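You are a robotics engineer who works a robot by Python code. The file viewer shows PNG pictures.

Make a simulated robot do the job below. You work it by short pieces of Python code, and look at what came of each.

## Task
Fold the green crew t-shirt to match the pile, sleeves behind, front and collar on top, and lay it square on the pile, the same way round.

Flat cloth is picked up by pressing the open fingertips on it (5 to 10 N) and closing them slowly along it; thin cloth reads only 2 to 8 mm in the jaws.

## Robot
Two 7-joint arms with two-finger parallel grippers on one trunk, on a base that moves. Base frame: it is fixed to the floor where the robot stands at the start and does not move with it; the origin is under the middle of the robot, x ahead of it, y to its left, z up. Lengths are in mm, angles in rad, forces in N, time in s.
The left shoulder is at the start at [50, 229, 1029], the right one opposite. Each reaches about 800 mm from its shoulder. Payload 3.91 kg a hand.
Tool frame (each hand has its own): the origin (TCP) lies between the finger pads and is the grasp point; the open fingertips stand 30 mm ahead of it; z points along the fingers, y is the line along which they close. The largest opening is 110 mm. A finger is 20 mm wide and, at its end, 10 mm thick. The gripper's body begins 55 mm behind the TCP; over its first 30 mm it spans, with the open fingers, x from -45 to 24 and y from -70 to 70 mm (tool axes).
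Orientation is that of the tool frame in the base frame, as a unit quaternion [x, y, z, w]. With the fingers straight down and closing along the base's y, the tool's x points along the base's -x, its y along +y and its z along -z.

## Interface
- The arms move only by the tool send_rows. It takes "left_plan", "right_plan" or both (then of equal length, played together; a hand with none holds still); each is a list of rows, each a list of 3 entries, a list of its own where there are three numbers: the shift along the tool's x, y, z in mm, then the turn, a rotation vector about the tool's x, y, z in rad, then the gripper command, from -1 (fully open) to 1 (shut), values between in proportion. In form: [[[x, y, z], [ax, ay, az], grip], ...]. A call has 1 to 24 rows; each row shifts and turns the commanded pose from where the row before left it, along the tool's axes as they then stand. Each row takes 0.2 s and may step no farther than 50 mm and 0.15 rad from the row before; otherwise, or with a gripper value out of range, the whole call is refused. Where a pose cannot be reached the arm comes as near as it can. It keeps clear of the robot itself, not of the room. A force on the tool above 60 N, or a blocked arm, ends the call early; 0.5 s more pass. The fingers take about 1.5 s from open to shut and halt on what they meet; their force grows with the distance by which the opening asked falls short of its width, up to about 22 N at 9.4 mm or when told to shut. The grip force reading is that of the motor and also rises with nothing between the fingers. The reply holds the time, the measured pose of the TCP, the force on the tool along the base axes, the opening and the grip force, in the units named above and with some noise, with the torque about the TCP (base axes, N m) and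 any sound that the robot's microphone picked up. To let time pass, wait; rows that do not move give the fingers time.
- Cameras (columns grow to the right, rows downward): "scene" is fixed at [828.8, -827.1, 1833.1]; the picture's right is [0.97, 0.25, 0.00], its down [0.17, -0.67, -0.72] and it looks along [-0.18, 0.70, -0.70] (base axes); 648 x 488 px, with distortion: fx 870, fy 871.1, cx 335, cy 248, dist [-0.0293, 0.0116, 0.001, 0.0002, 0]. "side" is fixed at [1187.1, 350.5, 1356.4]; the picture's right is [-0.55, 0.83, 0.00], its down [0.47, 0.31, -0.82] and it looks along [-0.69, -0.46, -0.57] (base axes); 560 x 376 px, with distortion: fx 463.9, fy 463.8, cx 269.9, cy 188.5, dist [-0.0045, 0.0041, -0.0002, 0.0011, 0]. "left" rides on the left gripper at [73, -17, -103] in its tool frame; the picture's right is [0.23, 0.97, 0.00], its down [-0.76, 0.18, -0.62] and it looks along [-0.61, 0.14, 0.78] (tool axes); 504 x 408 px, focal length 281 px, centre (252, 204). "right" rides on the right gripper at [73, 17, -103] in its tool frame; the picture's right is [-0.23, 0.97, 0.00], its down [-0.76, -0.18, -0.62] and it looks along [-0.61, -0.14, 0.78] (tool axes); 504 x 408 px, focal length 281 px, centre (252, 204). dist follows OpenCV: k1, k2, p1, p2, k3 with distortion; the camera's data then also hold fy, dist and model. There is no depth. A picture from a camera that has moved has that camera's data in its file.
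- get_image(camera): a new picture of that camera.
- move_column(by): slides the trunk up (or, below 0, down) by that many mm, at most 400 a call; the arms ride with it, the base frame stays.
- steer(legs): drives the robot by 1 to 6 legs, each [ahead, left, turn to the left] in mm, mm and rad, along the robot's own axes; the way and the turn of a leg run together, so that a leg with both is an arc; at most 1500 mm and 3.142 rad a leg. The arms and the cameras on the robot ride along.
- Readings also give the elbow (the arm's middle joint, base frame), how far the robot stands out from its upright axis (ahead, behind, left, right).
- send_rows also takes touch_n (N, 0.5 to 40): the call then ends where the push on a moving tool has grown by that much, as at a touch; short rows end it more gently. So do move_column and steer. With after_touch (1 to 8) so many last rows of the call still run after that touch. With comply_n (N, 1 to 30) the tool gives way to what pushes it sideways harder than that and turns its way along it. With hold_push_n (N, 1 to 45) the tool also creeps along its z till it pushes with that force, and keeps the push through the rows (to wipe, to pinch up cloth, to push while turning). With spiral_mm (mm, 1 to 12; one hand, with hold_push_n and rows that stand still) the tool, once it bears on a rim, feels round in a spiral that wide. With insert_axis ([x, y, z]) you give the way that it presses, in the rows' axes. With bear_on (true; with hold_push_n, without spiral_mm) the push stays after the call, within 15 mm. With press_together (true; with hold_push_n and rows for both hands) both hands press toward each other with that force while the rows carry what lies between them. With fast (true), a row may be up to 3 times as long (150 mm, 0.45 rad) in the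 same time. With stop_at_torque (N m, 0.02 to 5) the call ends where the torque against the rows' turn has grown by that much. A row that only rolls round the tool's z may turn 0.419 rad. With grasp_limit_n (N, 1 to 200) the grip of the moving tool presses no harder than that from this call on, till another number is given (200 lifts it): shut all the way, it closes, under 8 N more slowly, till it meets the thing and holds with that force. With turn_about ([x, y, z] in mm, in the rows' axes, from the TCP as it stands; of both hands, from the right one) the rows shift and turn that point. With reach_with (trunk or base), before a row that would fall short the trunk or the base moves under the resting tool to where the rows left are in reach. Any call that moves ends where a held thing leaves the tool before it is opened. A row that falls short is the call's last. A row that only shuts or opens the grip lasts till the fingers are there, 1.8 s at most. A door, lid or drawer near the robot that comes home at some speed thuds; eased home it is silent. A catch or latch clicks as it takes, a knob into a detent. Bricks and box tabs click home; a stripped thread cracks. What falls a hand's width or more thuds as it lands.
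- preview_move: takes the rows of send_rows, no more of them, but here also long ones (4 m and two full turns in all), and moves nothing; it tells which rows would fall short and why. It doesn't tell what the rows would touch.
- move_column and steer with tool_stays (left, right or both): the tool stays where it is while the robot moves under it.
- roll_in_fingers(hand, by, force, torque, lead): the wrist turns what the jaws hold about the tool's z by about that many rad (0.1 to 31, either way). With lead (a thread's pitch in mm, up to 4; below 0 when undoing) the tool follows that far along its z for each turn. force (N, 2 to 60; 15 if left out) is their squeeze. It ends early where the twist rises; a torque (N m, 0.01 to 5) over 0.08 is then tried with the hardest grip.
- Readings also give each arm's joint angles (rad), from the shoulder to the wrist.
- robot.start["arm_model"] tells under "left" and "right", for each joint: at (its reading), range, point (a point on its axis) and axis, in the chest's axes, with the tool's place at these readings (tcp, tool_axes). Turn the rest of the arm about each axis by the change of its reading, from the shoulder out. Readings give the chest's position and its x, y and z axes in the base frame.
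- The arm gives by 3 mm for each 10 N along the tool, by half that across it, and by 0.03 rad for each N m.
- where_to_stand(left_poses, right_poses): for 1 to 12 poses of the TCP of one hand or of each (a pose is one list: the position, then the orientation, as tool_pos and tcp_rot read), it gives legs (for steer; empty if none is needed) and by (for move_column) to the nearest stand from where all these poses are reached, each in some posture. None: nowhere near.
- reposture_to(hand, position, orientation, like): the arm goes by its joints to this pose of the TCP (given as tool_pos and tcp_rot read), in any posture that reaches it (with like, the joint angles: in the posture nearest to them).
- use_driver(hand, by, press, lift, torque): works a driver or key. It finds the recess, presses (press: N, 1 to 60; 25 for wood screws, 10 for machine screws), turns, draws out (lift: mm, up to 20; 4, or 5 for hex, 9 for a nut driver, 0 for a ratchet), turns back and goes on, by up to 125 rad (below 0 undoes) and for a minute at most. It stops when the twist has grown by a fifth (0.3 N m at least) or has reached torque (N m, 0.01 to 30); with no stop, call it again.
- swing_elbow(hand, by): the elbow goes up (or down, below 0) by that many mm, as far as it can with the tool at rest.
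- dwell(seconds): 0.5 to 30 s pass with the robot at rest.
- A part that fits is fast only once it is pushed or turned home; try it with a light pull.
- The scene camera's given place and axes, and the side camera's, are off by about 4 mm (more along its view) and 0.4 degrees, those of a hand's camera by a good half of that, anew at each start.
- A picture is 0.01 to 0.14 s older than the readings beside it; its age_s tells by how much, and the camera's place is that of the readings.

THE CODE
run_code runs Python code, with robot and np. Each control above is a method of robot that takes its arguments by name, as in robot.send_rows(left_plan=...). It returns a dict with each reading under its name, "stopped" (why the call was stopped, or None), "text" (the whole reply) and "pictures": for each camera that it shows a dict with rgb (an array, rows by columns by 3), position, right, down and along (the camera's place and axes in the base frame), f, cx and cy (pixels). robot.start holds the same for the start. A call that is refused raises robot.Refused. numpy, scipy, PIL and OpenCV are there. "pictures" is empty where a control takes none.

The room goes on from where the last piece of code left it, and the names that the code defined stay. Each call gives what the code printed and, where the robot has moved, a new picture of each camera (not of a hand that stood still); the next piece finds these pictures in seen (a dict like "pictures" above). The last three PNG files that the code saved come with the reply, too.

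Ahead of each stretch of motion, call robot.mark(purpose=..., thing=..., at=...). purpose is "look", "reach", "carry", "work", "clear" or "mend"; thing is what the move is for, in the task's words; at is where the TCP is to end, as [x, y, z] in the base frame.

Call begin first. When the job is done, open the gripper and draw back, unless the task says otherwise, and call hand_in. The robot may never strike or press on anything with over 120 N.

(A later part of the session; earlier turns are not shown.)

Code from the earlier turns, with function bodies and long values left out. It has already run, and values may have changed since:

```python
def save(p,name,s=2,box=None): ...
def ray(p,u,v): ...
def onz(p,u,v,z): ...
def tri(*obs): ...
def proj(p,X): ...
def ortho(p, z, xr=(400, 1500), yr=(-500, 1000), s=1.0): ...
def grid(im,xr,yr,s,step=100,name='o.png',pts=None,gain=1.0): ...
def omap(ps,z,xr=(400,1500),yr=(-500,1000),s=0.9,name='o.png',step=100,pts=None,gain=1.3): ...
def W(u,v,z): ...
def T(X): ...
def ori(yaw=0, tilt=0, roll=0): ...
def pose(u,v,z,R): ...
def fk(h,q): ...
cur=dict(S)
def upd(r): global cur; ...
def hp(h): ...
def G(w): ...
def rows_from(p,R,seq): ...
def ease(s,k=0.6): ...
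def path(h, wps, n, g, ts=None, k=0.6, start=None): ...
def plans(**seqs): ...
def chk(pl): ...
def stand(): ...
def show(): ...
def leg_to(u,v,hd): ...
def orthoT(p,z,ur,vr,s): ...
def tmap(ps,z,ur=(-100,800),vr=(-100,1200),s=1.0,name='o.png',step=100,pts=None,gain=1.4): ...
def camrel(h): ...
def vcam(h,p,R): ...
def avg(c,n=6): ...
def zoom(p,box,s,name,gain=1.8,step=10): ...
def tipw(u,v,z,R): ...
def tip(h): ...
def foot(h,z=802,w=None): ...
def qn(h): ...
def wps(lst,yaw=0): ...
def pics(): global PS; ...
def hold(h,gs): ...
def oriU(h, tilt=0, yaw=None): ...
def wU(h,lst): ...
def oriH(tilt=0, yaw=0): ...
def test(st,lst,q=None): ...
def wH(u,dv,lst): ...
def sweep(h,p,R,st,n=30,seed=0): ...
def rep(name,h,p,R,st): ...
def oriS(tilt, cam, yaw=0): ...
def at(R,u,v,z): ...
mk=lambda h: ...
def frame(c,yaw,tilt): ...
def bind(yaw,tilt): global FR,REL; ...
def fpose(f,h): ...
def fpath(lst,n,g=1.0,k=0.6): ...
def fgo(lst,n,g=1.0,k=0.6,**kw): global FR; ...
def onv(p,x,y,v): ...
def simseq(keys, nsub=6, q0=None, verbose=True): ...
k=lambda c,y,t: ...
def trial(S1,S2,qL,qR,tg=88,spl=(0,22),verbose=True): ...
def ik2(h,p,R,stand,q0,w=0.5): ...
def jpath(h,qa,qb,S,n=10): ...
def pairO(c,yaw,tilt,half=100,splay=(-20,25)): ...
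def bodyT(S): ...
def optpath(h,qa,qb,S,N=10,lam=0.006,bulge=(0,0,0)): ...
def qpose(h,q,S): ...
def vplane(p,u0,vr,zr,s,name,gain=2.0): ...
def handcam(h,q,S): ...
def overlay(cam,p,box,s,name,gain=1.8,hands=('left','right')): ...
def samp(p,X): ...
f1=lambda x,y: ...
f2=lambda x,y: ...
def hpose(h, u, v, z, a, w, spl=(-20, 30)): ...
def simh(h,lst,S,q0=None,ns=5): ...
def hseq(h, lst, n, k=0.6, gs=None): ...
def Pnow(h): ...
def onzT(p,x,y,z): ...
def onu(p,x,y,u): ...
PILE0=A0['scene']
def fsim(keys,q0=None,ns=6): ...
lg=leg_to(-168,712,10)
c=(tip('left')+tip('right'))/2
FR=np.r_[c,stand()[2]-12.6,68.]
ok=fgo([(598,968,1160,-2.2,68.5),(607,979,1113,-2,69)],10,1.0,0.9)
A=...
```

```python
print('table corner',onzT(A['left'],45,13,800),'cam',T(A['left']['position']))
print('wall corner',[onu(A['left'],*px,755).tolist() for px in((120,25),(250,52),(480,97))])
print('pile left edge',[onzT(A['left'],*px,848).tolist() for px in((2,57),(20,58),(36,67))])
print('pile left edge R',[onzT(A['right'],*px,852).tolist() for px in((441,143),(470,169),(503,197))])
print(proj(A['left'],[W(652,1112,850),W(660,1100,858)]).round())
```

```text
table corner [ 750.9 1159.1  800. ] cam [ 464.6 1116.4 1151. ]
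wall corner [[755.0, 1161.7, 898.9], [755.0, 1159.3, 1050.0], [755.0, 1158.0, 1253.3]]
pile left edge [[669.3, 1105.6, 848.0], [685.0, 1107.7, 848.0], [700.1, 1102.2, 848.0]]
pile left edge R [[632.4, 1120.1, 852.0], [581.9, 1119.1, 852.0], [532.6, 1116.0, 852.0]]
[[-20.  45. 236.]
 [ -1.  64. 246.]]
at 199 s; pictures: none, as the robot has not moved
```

```python
ok=fgo([(570,980,1078,-2,69),(478,980,1003,-2,68),(412,979,922,-2,66),(385,979,880,-2,65)],22,1.0,0.8)
if ok:
    A={c:avg(c,8) for c in('scene','left','right')}
    zoom(A['scene'],(480,40,648,260),5,'a.png',gain=2.4,step=20)
    zoom(A['right'],(160,0,504,260),3,'b.png',gain=2.6,step=20)
    zoom(A['left'],(60,0,360,260),3,'c.png',gain=3.0,step=20)
```

```text
left_plan 22 max step 21.1 0.007
right_plan 22 max step 21.1 0.007
every row is in reach
t 203.8 stand (np.float64(-160.7), np.float64(701.5), np.float64(9.4), 1227.7) stopped None
left tcp [ 361.4 1078.1  893.4] tip [ 387.3 1087.5  881.5] w 8.4 gf 20.8 F [-0.1, -0.5, 0.2] elbow [ -97.9 1069.1  952.2] q [0.18, 0.435, -0.349, 1.67, -0.309, -0.749, -0.864]
right tcp [359.2 857.3 889.5] tip [383.3 871.3 878.5] w 8.0 gf 16.8 F [0.5, -0.5, 2.3] elbow [ 57.2 507.6 947. ] q [0.403, 0.042, -0.923, 1.459, -0.483, -0.719, -0.438]
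at 204 s; pictures: scene, right, left, side, a.png, b.png, c.png
```

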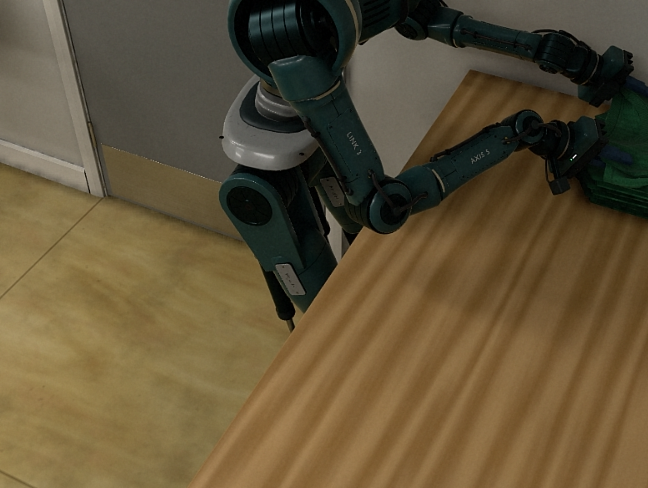

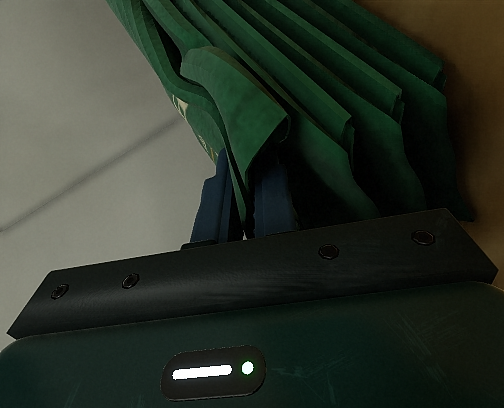

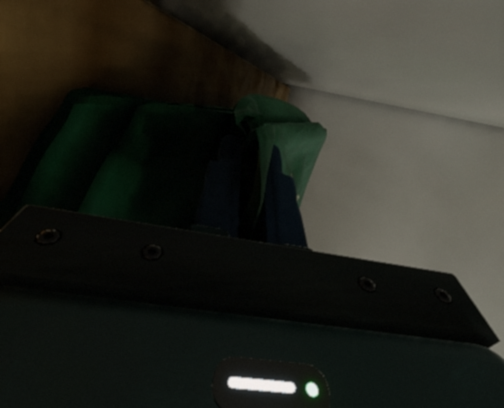

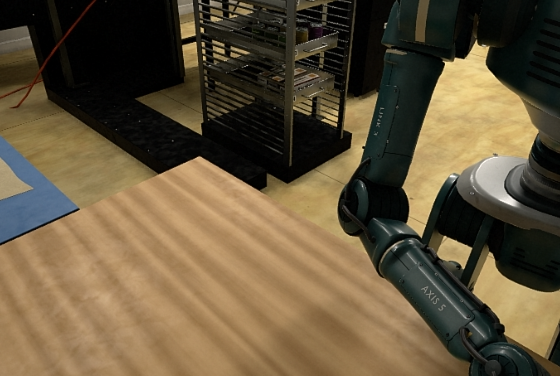

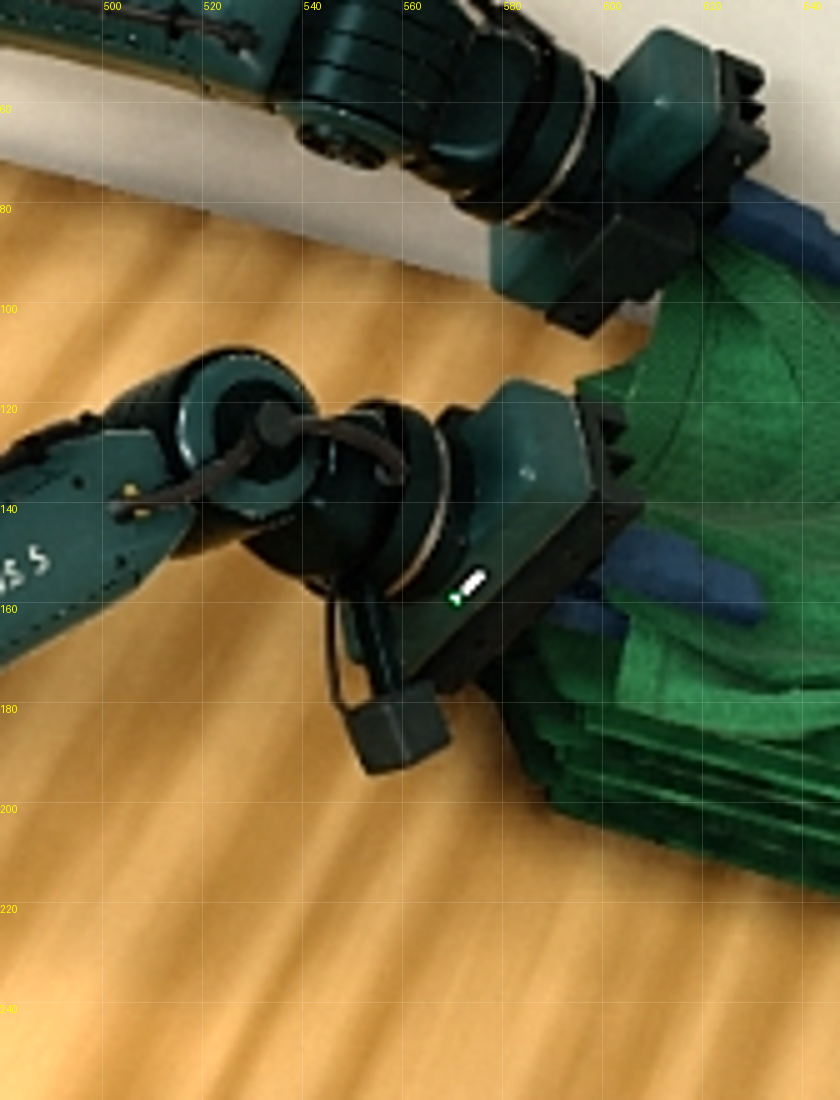

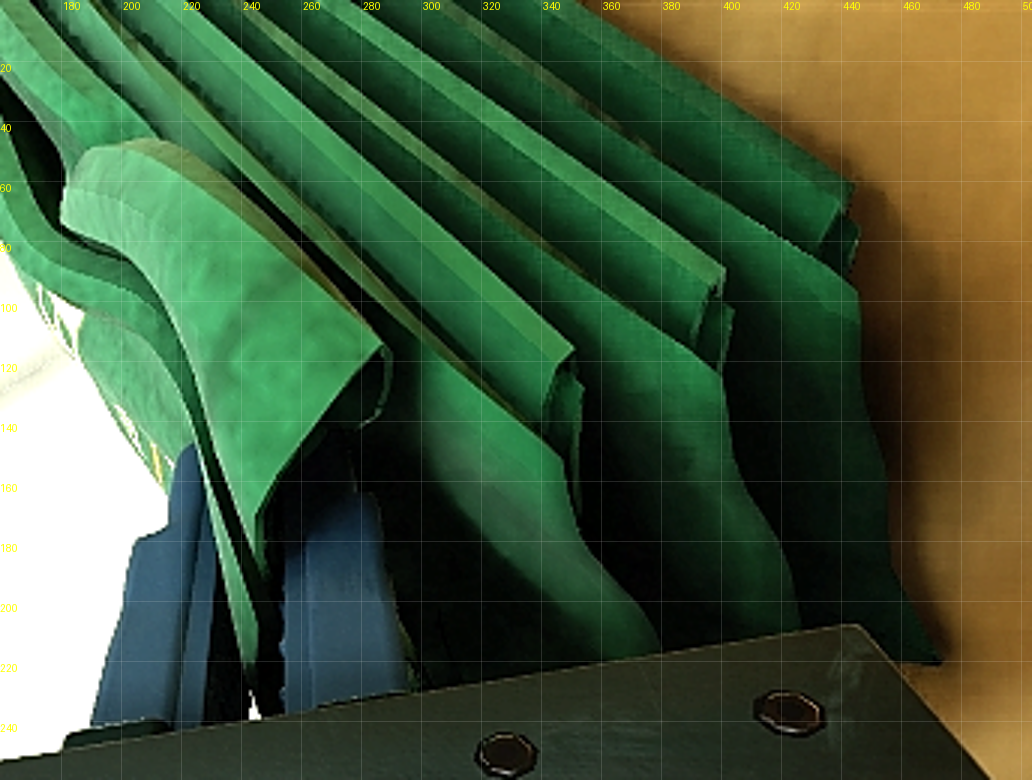

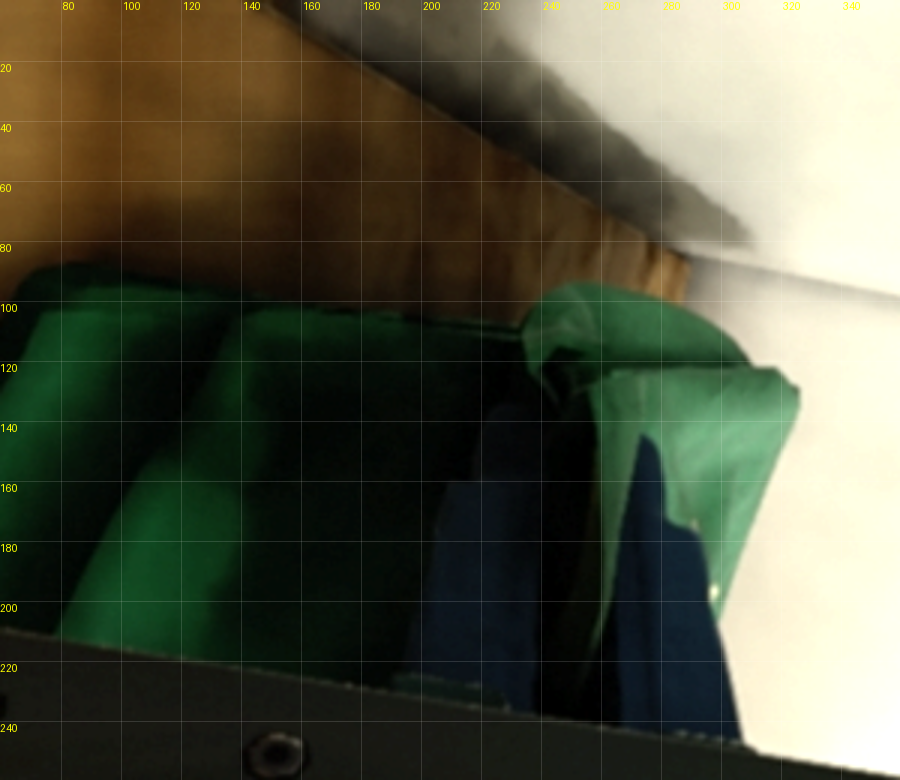

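```python
A={c:avg(c,14) for c in('scene','left','right')}
zoom(A['scene'],(570,140,648,225),12,'a.png',gain=3.2,step=10)
zoom(PILE0,(570,140,648,225),12,'b.png',gain=3.2,step=10)
print('cam R',T(A['right']['position']),'cam L',T(A['left']['position']))
print('bottom edge on table',[onzT(A['right'],*px,803).tolist() for px in((354,0),(400,32),(444,61))])
for nm,px in dict(h1=(444,62),h2=(400,90),h3=(350,115),mine=(287,114),s1=(445,100),s2=(399,126),s3=(347,153)).items():
    print(nm,[onv(A['right'],*px,v).tolist() for v in(815,830,845)])
```

```text
cam R [299.6 745.7 896.2] cam L [ 245.5 1117.   928.5]
bottom edge on table [[400.0, 834.8, 803.0], [371.5, 835.7, 803.0], [348.9, 835.8, 803.0]]
h1 [[337.3, 815.0, 824.8], [345.5, 830.0, 809.3], [353.6, 845.0, 793.9]]
h2 [[337.5, 815.0, 840.1], [345.8, 830.0, 828.0], [354.0, 845.0, 815.8]]
h3 [[339.7, 815.0, 855.8], [348.4, 830.0, 847.1], [357.0, 845.0, 838.4]]
mine [[352.2, 815.0, 869.3], [363.6, 830.0, 863.5], [374.9, 845.0, 857.7]]
s1 [[327.3, 815.0, 834.4], [333.3, 830.0, 821.0], [339.3, 845.0, 807.6]]
s2 [[328.4, 815.0, 848.7], [334.6, 830.0, 838.4], [340.8, 845.0, 828.1]]
s3 [[330.2, 815.0, 864.4], [336.8, 830.0, 857.5], [343.4, 845.0, 850.7]]
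at 204 s; pictures: a.png, b.png
```

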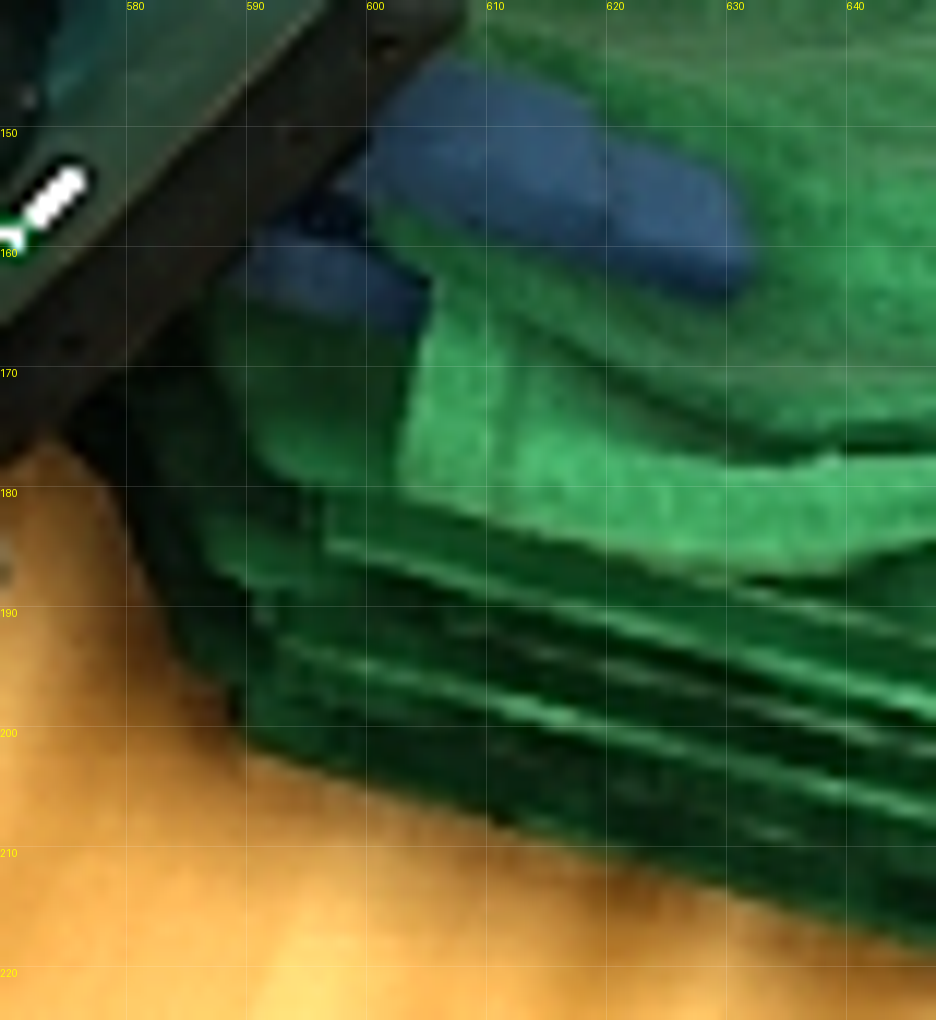

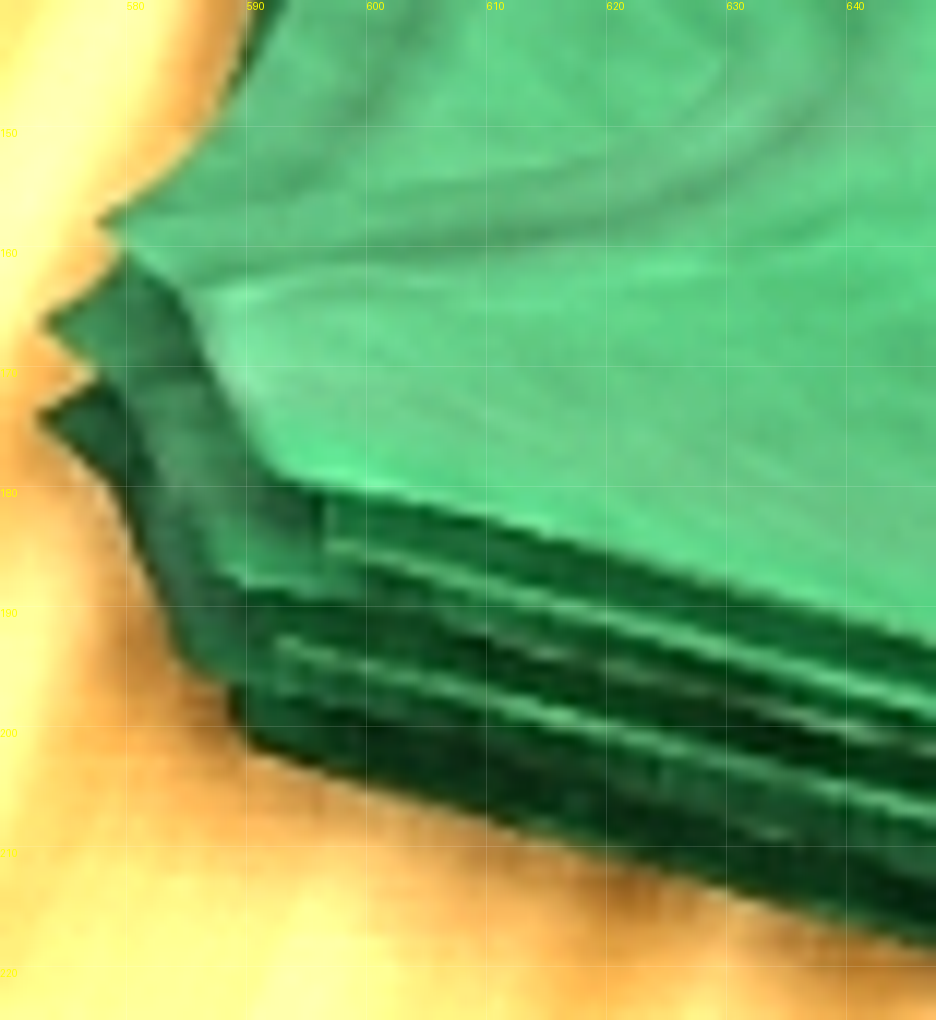

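```python
Sc=tuple(float(x) for x in stand());print(FR)
_=fsim([(Sc,FR),(Sc,(378,980,891,-2,64)),(Sc,(330,974,890,-2,60)),(Sc,(280,965,892,-2,57)),(Sc,(255,945,960,-2,50)),(Sc,(270,925,1060,-2,42))])
```

```text
[385. 979. 880.  -2.  65.]
[-161.0, 702.0, 9.0, 1228.0, 378.0, 980.0, 891.0, -2.0, 64.0] max L elbow v 1077
    left 0.0 [0.19, 0.46, -0.36, 1.72, -0.26, -0.8, -0.89] el [-101.0, 1077.0, 955.0] wr [193.0, 1020.0, 983.0] cam [224.0, 1143.0, 970.0]
    right 0.0 [0.41, 0.06, -0.93, 1.52, -0.42, -0.78, -0.48] el [59.0, 504.0, 948.0] wr [200.0, 768.0, 975.0] cam [301.0, 707.0, 925.0]
[-161.0, 702.0, 9.0, 1228.0, 330.0, 974.0, 890.0, -2.0, 60.0] max L elbow v 1090
    left 0.0 [0.07, 0.53, -0.34, 1.9, -0.21, -0.92, -0.91] el [-137.0, 1090.0, 958.0] wr [152.0, 1013.0, 995.0] cam [182.0, 1137.0, 980.0]
    right 0.0 [0.32, 0.08, -0.96, 1.69, -0.4, -0.9, -0.5] el [36.0, 492.0, 937.0] wr [159.0, 762.0, 986.0] cam [255.0, 701.0, 928.0]
[-161.0, 702.0, 9.0, 1228.0, 280.0, 965.0, 892.0, -2.0, 57.0] max L elbow v 1098
    left 0.0 [-0.07, 0.58, -0.31, 2.07, -0.21, -1.02, -0.91] el [-175.0, 1098.0, 964.0] wr [108.0, 1004.0, 1006.0] cam [136.0, 1128.0, 990.0]
    right 0.0 [0.23, 0.11, -0.99, 1.84, -0.42, -1.01, -0.5] el [8.0, 480.0, 928.0] wr [114.0, 753.0, 996.0] cam [207.0, 692.0, 934.0]
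[-161.0, 702.0, 9.0, 1228.0, 255.0, 945.0, 960.0, -2.0, 50.0] max L elbow v 1112
    left 0.0 [0.05, 0.61, -0.31, 2.3, -0.02, -1.43, -1.04] el [-145.0, 1112.0, 972.0] wr [98.0, 984.0, 1094.0] cam [124.0, 1107.0, 1075.0]
    right 0.0 [0.26, 0.09, -0.94, 2.1, -0.22, -1.34, -0.63] el [19.0, 486.0, 931.0] wr [103.0, 732.0, 1082.0] cam [188.0, 671.0, 1009.0]
[-161.0, 702.0, 9.0, 1228.0, 270.0, 925.0, 1060.0, -2.0, 42.0] max L elbow v 1111
    left 0.0 [0.51, 0.5, -0.35, 2.31, 0.18, -1.97, -1.18] el [-22.0, 1100.0, 996.0] wr [133.0, 963.0, 1215.0] cam [157.0, 1087.0, 1193.0]
    right 0.0 [0.49, -0.05, -0.73, 2.21, 0.06, -1.76, -0.73] el [77.0, 539.0, 962.0] wr [136.0, 712.0, 1202.0] cam [210.0, 651.0, 1117.0]
at 204 s; pictures: none, as the robot has not moved
```

```python
_=fsim([(Sc,FR),(Sc,(380,980,891,-2,64)),(Sc,(330,962,890,-2,61)),(Sc,(275,940,892,-2,58))])
robot.mark(purpose='clear',thing='green crew t-shirt: let go on the pile',at=[float(x) for x in W(250,930,908)])
F0=FR.copy()
sa,fa=fpath([(381,980,892,-2,64)],4,[G(16),G(26),G(32),G(32)],0.3);FR=fa
sc,fc=fpath([(330,963,891,-2,61),(272,940,893,-2,58)],14,G(32),0.7);FR=F0
sq={h:sa[h]+[sa[h][-1]]+sc[h] for h in sa};pl=plans(**sq);chk(pl);t=robot.preview_move(**pl)['text'];print(t)
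if 'every row' in t:
    upd(robot.send_rows(**pl));FR=fc;show()
    A={c:avg(c,8) for c in('scene','left','right')}
    zoom(A['scene'],(480,40,648,260),5,'a.png',gain=2.4,step=20)
    zoom(A['right'],(120,0,464,260),3,'b.png',gain=2.6,step=20)
    zoom(A['left'],(60,0,400,260),3,'c.png',gain=3.0,step=20)
```

```text
[-161.0, 702.0, 9.0, 1228.0, 380.0, 980.0, 891.0, -2.0, 64.0] max L elbow v 1076
    left 0.0 [0.19, 0.46, -0.36, 1.71, -0.26, -0.8, -0.9] el [-99.0, 1076.0, 955.0] wr [195.0, 1020.0, 983.0] cam [226.0, 1143.0, 970.0]
    right 0.0 [0.41, 0.06, -0.93, 1.52, -0.41, -0.78, -0.48] el [60.0, 504.0, 948.0] wr [202.0, 768.0, 975.0] cam [303.0, 707.0, 925.0]
[-161.0, 702.0, 9.0, 1228.0, 330.0, 962.0, 890.0, -2.0, 61.0] max L elbow v 1080
    left 0.0 [0.06, 0.49, -0.35, 1.9, -0.26, -0.92, -0.9] el [-137.0, 1080.0, 953.0] wr [150.0, 1001.0, 991.0] cam [180.0, 1125.0, 977.0]
    right 0.0 [0.31, 0.12, -0.95, 1.72, -0.41, -0.89, -0.5] el [33.0, 480.0, 936.0] wr [157.0, 750.0, 983.0] cam [255.0, 689.0, 927.0]
[-161.0, 702.0, 9.0, 1228.0, 275.0, 940.0, 892.0, -2.0, 58.0] max L elbow v 1081
    left 0.0 [-0.09, 0.52, -0.35, 2.1, -0.29, -1.04, -0.9] el [-178.0, 1081.0, 955.0] wr [101.0, 979.0, 1003.0] cam [130.0, 1103.0, 987.0]
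    right 0.0 [0.19, 0.19, -0.98, 1.92, -0.42, -0.99, -0.5] el [-0.0, 455.0, 927.0] wr [107.0, 728.0, 993.0] cam [202.0, 667.0, 933.0]
left_plan 19 max step 11.4 0.01
right_plan 19 max step 11.4 0.013
every row is in reach
t 208.2 stand (np.float64(-160.7), np.float64(701.6), np.float64(9.4), 1227.7) stopped None
left tcp [ 251.9 1038.7  909. ] tip [ 276.  1048.2  893.9] w 31.5 gf 0.0 F [-0.2, -0.5, 0.1] elbow [-178.3 1084.2  957. ] q [-0.099, 0.534, -0.346, 2.114, -0.29, -1.045, -0.888]
right tcp [246.1 817.  905.4] tip [268.5 831.2 891.5] w 32.3 gf 0.0 F [0.4, -0.2, -0.4] elbow [ -2.3 453.  927. ] q [0.176, 0.187, -0.988, 1.927, -0.429, -0.995, -0.515]
at 208 s; pictures: scene, right, left, side, a.png, b.png, c.png
```

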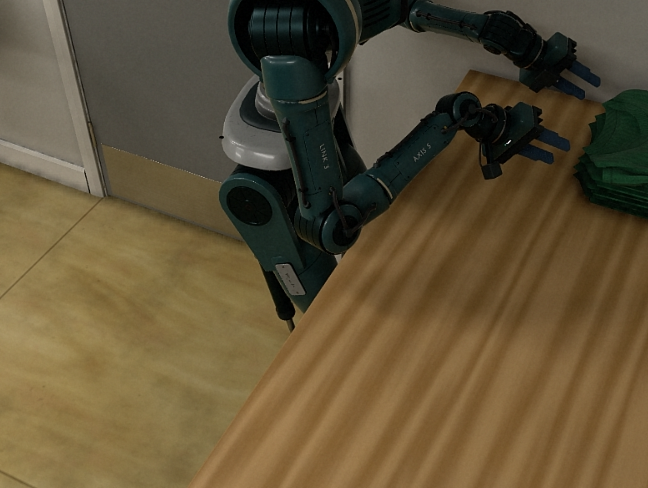

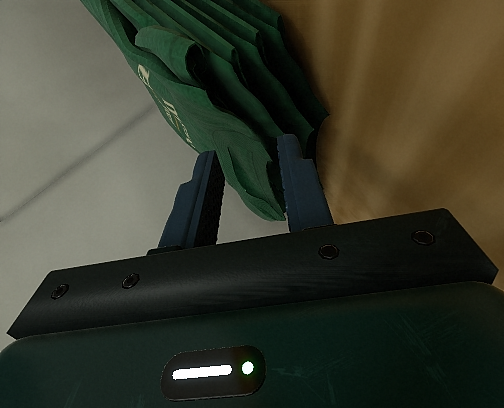

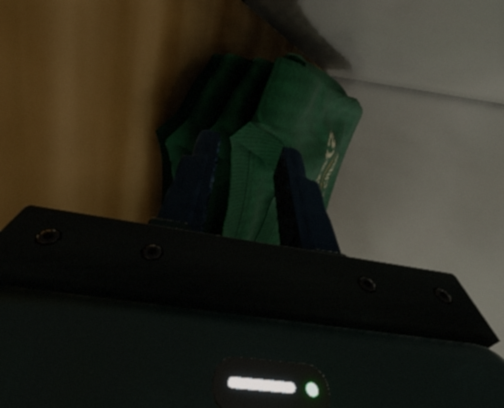

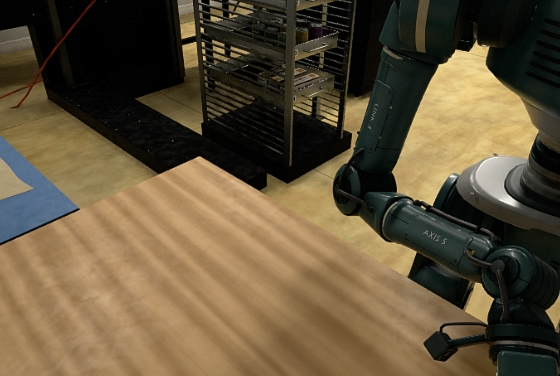

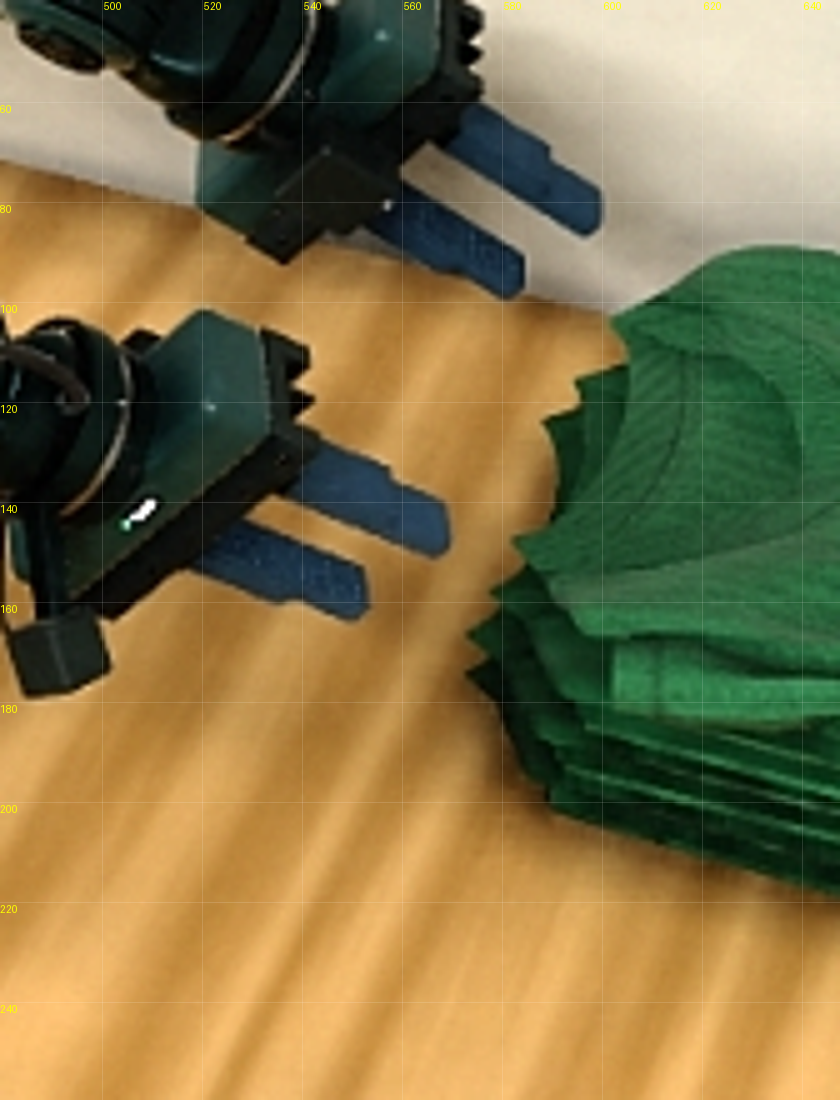

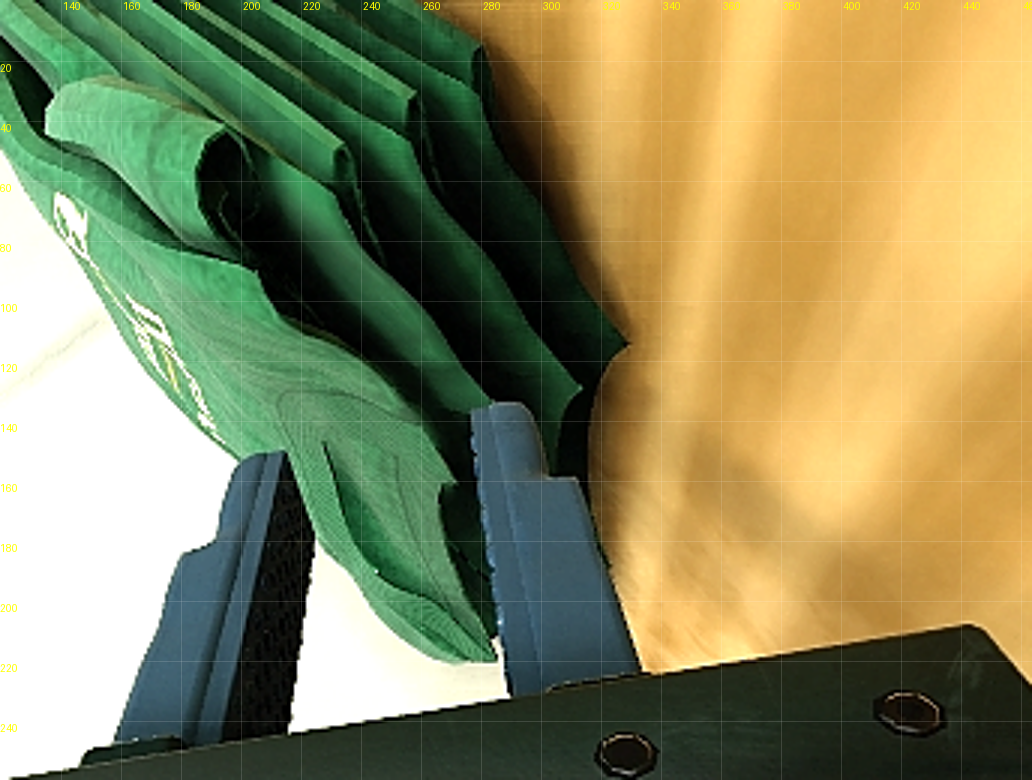

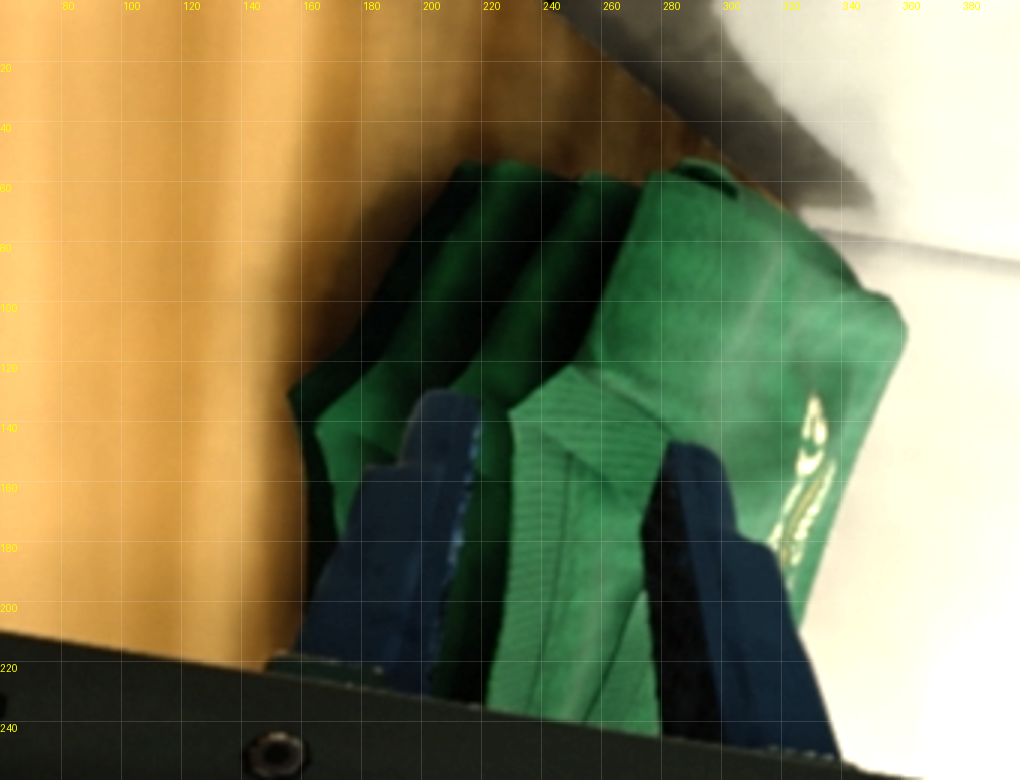

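```python
_=fsim([(Sc,FR),(Sc,(268,890,990,-2,54)),(Sc,(290,840,1090,-2,50))])
robot.mark(purpose='clear',thing='green crew t-shirt: hands clear of the pile',at=[float(x) for x in W(270,830,1108)])
gs=[G(min(100,32+8*i)) for i in range(1,15)]
ok=fgo([(266,890,990,-2,54),(290,840,1090,-2,50)],14,gs,0.7)
if ok:
    A={c:avg(c,10) for c in('scene','left','right')}
    tmap([A['left']],880,(250,720),(780,1170),2.2,'a.png',step=50,gain=2.8)
    tmap([A['right']],870,(250,720),(740,1170),2.2,'b.png',step=50,gain=2.4)
```

```text
[-161.0, 702.0, 9.0, 1228.0, 268.0, 890.0, 990.0, -2.0, 54.0] max L elbow v 1082
    left 0.0 [0.14, 0.42, -0.43, 2.34, -0.21, -1.54, -1.08] el [-110.0, 1063.0, 947.0] wr [102.0, 929.0, 1113.0] cam [130.0, 1052.0, 1096.0]
    right 0.0 [0.27, 0.25, -0.87, 2.27, -0.14, -1.35, -0.66] el [29.0, 438.0, 938.0] wr [108.0, 677.0, 1102.0] cam [198.0, 616.0, 1035.0]
[-161.0, 702.0, 9.0, 1228.0, 290.0, 840.0, 1090.0, -2.0, 50.0] max L elbow v 1056
    left 0.0 [0.51, 0.08, -0.45, 2.29, -0.3, -1.98, -1.35] el [14.0, 979.0, 967.0] wr [133.0, 879.0, 1224.0] cam [159.0, 1002.0, 1205.0]
    right 0.0 [0.51, 0.22, -0.6, 2.41, 0.24, -1.72, -0.75] el [98.0, 453.0, 970.0] wr [138.0, 627.0, 1213.0] cam [223.0, 566.0, 1139.0]
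left_plan 14 max step 22.3 0.014
right_plan 14 max step 22.2 0.014
every row is in reach
t 211.4 stand (np.float64(-160.8), np.float64(701.6), np.float64(9.4), 1228.1) stopped None
left tcp [ 270.6  938.8 1109.3] tip [ 292.5  948.1 1091.1] w 100.3 gf 0.1 F [-0.1, -0.6, 0.3] elbow [  21.1 1013.1  979. ] q [0.564, 0.194, -0.515, 2.307, -0.188, -2.011, -1.222]
right tcp [ 266.6  717.4 1105.9] tip [ 286.9  731.6 1089. ] w 99.9 gf 0.0 F [0.3, 0.0, -0.3] elbow [ 99.6 452.6 971.8] q [0.518, 0.225, -0.606, 2.409, 0.243, -1.724, -0.744]
at 211 s; pictures: scene, right, left, side, a.png, b.png
```

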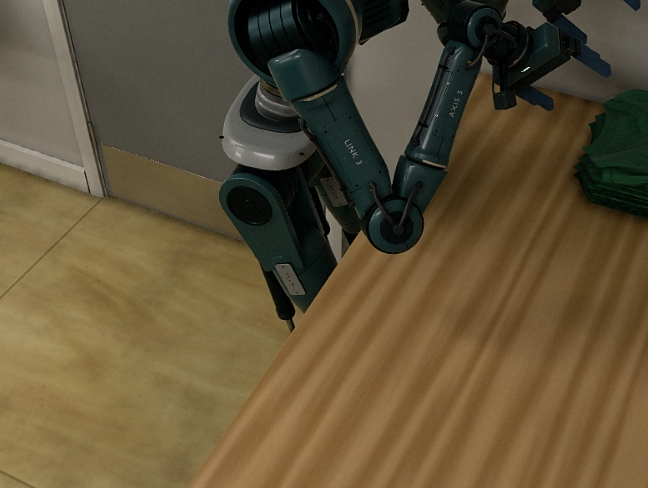

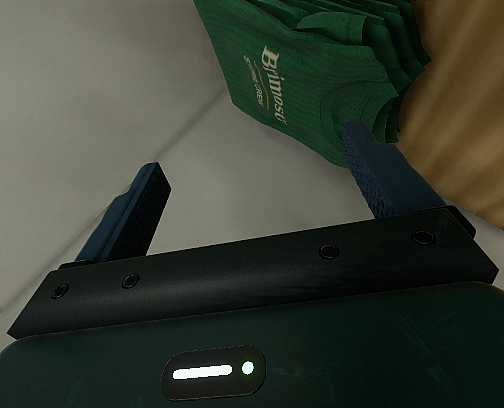

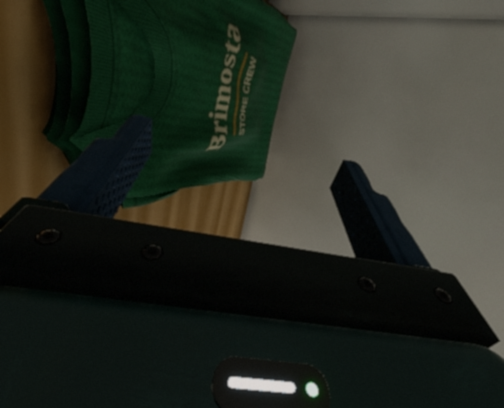

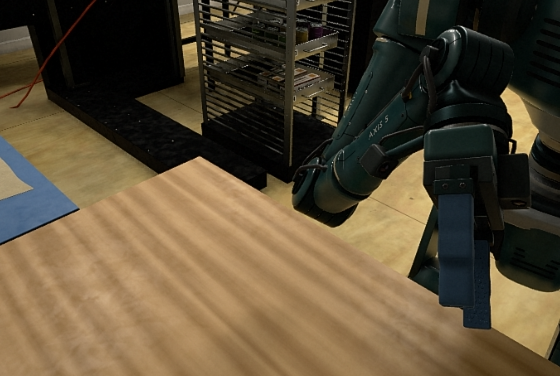

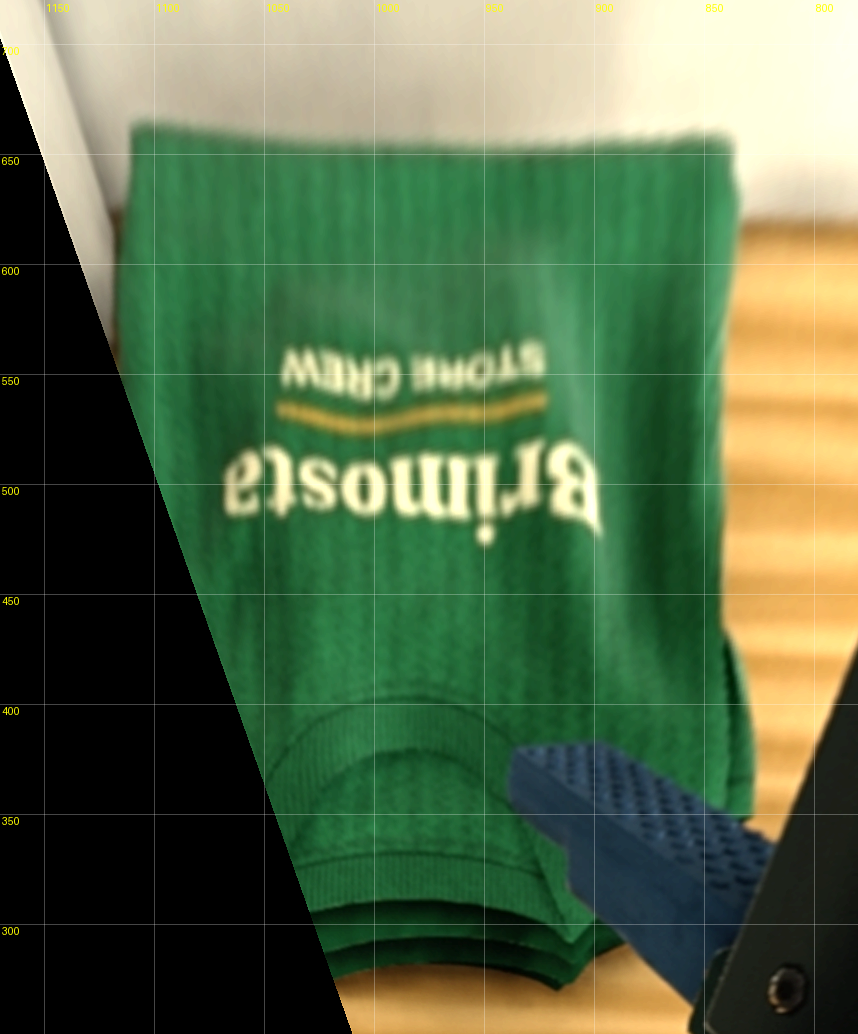

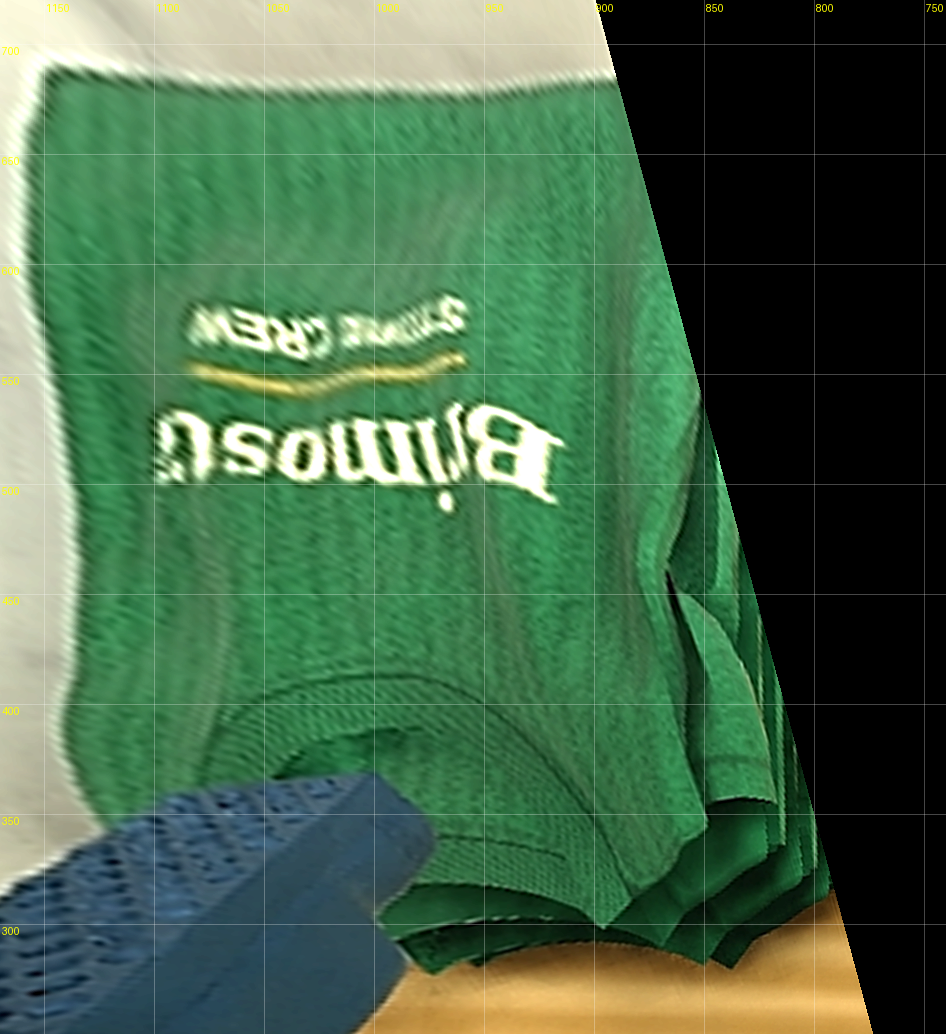

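```python
A={c:avg(c,12) for c in('scene','left','right','side')}
X,e=tri((A['left'],296,30),(A['right'],233,103));print('far left',T(X),e);zf=X[2]
print('far right',onzT(A['left'],262,178,zf))
for nm,px in dict(Rcollar=(583,148),Lcollar=(602,104),Rsh=(596,166)).items(): print(nm,[onzT(A['scene'],*px,z).tolist() for z in(860,868,876)])
for nm,px in dict(pileRcollar=(578,158),pileRsh=(592,179)).items(): print(nm,[onzT(PILE0,*px,z).tolist() for z in(845,852)])
X,e=tri((A['left'],208,148),(A['right'],266,50));print('print B',T(X),e)
zoom(A['right'],(180,0,460,200),4,'a.png',gain=2.4,step=50)
zoom(A['left'],(20,0,320,220),4,'b.png',gain=3.0,step=50)
zoom(A['scene'],(560,70,648,230),7,'c.png',gain=2.6,step=50)
```

```text
far left [ 650.9 1106.6  887.6] [1.5, 1.5]
far right [642.7 839.1 887.6]
Rcollar [[297.0, 900.0, 860.0], [298.1, 889.0, 868.0], [299.2, 878.0, 876.0]]
Lcollar [[296.7, 1054.6, 860.0], [297.8, 1042.3, 868.0], [298.9, 1030.0, 876.0]]
Rsh [[330.7, 858.1, 860.0], [331.5, 847.5, 868.0], [332.3, 836.8, 876.0]]
pileRcollar [[293.8, 887.0, 845.0], [294.8, 877.7, 852.0]]
pileRsh [[331.3, 838.3, 845.0], [332.0, 829.2, 852.0]]
print B [490.1 899.1 883.5] [8.0, 8.0]
at 211 s; pictures: a.png, b.png, c.png
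```

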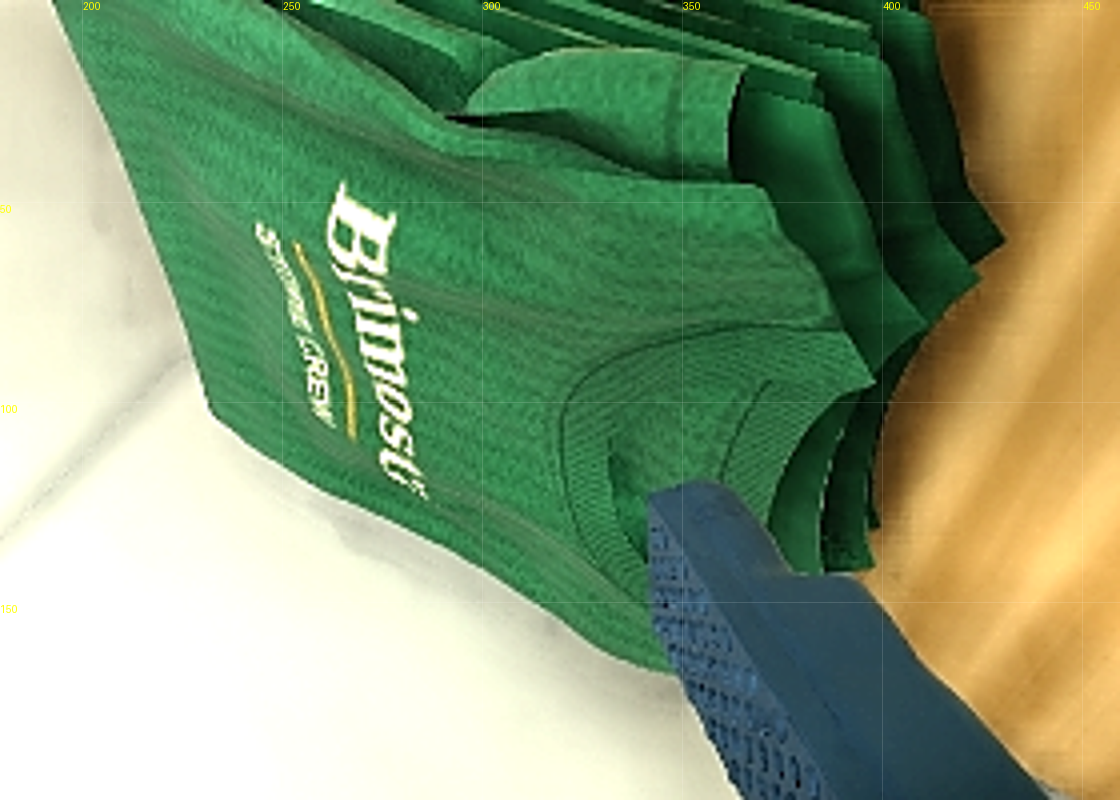

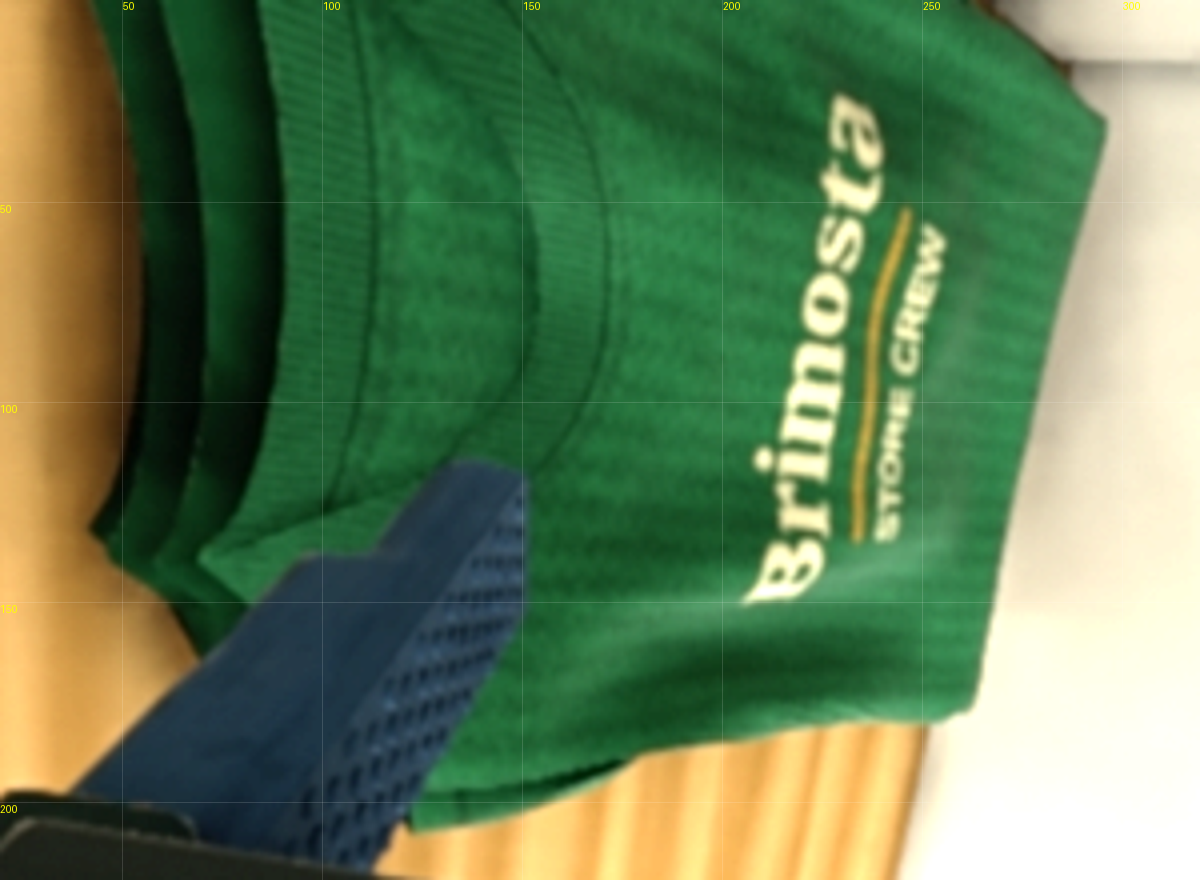

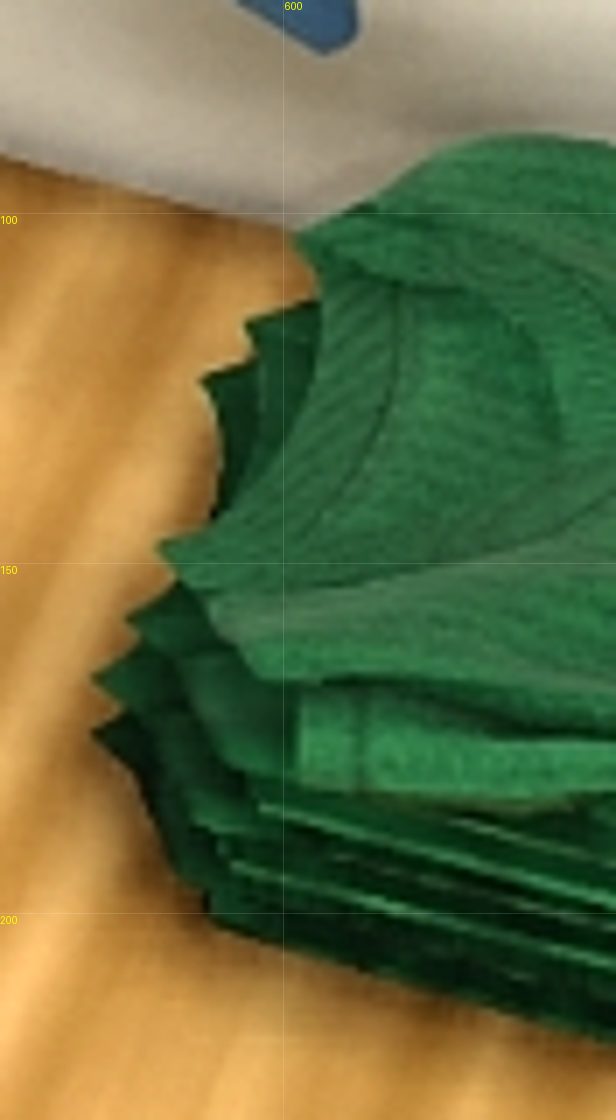

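Request:
hand_in()

```text
Handed in.
```

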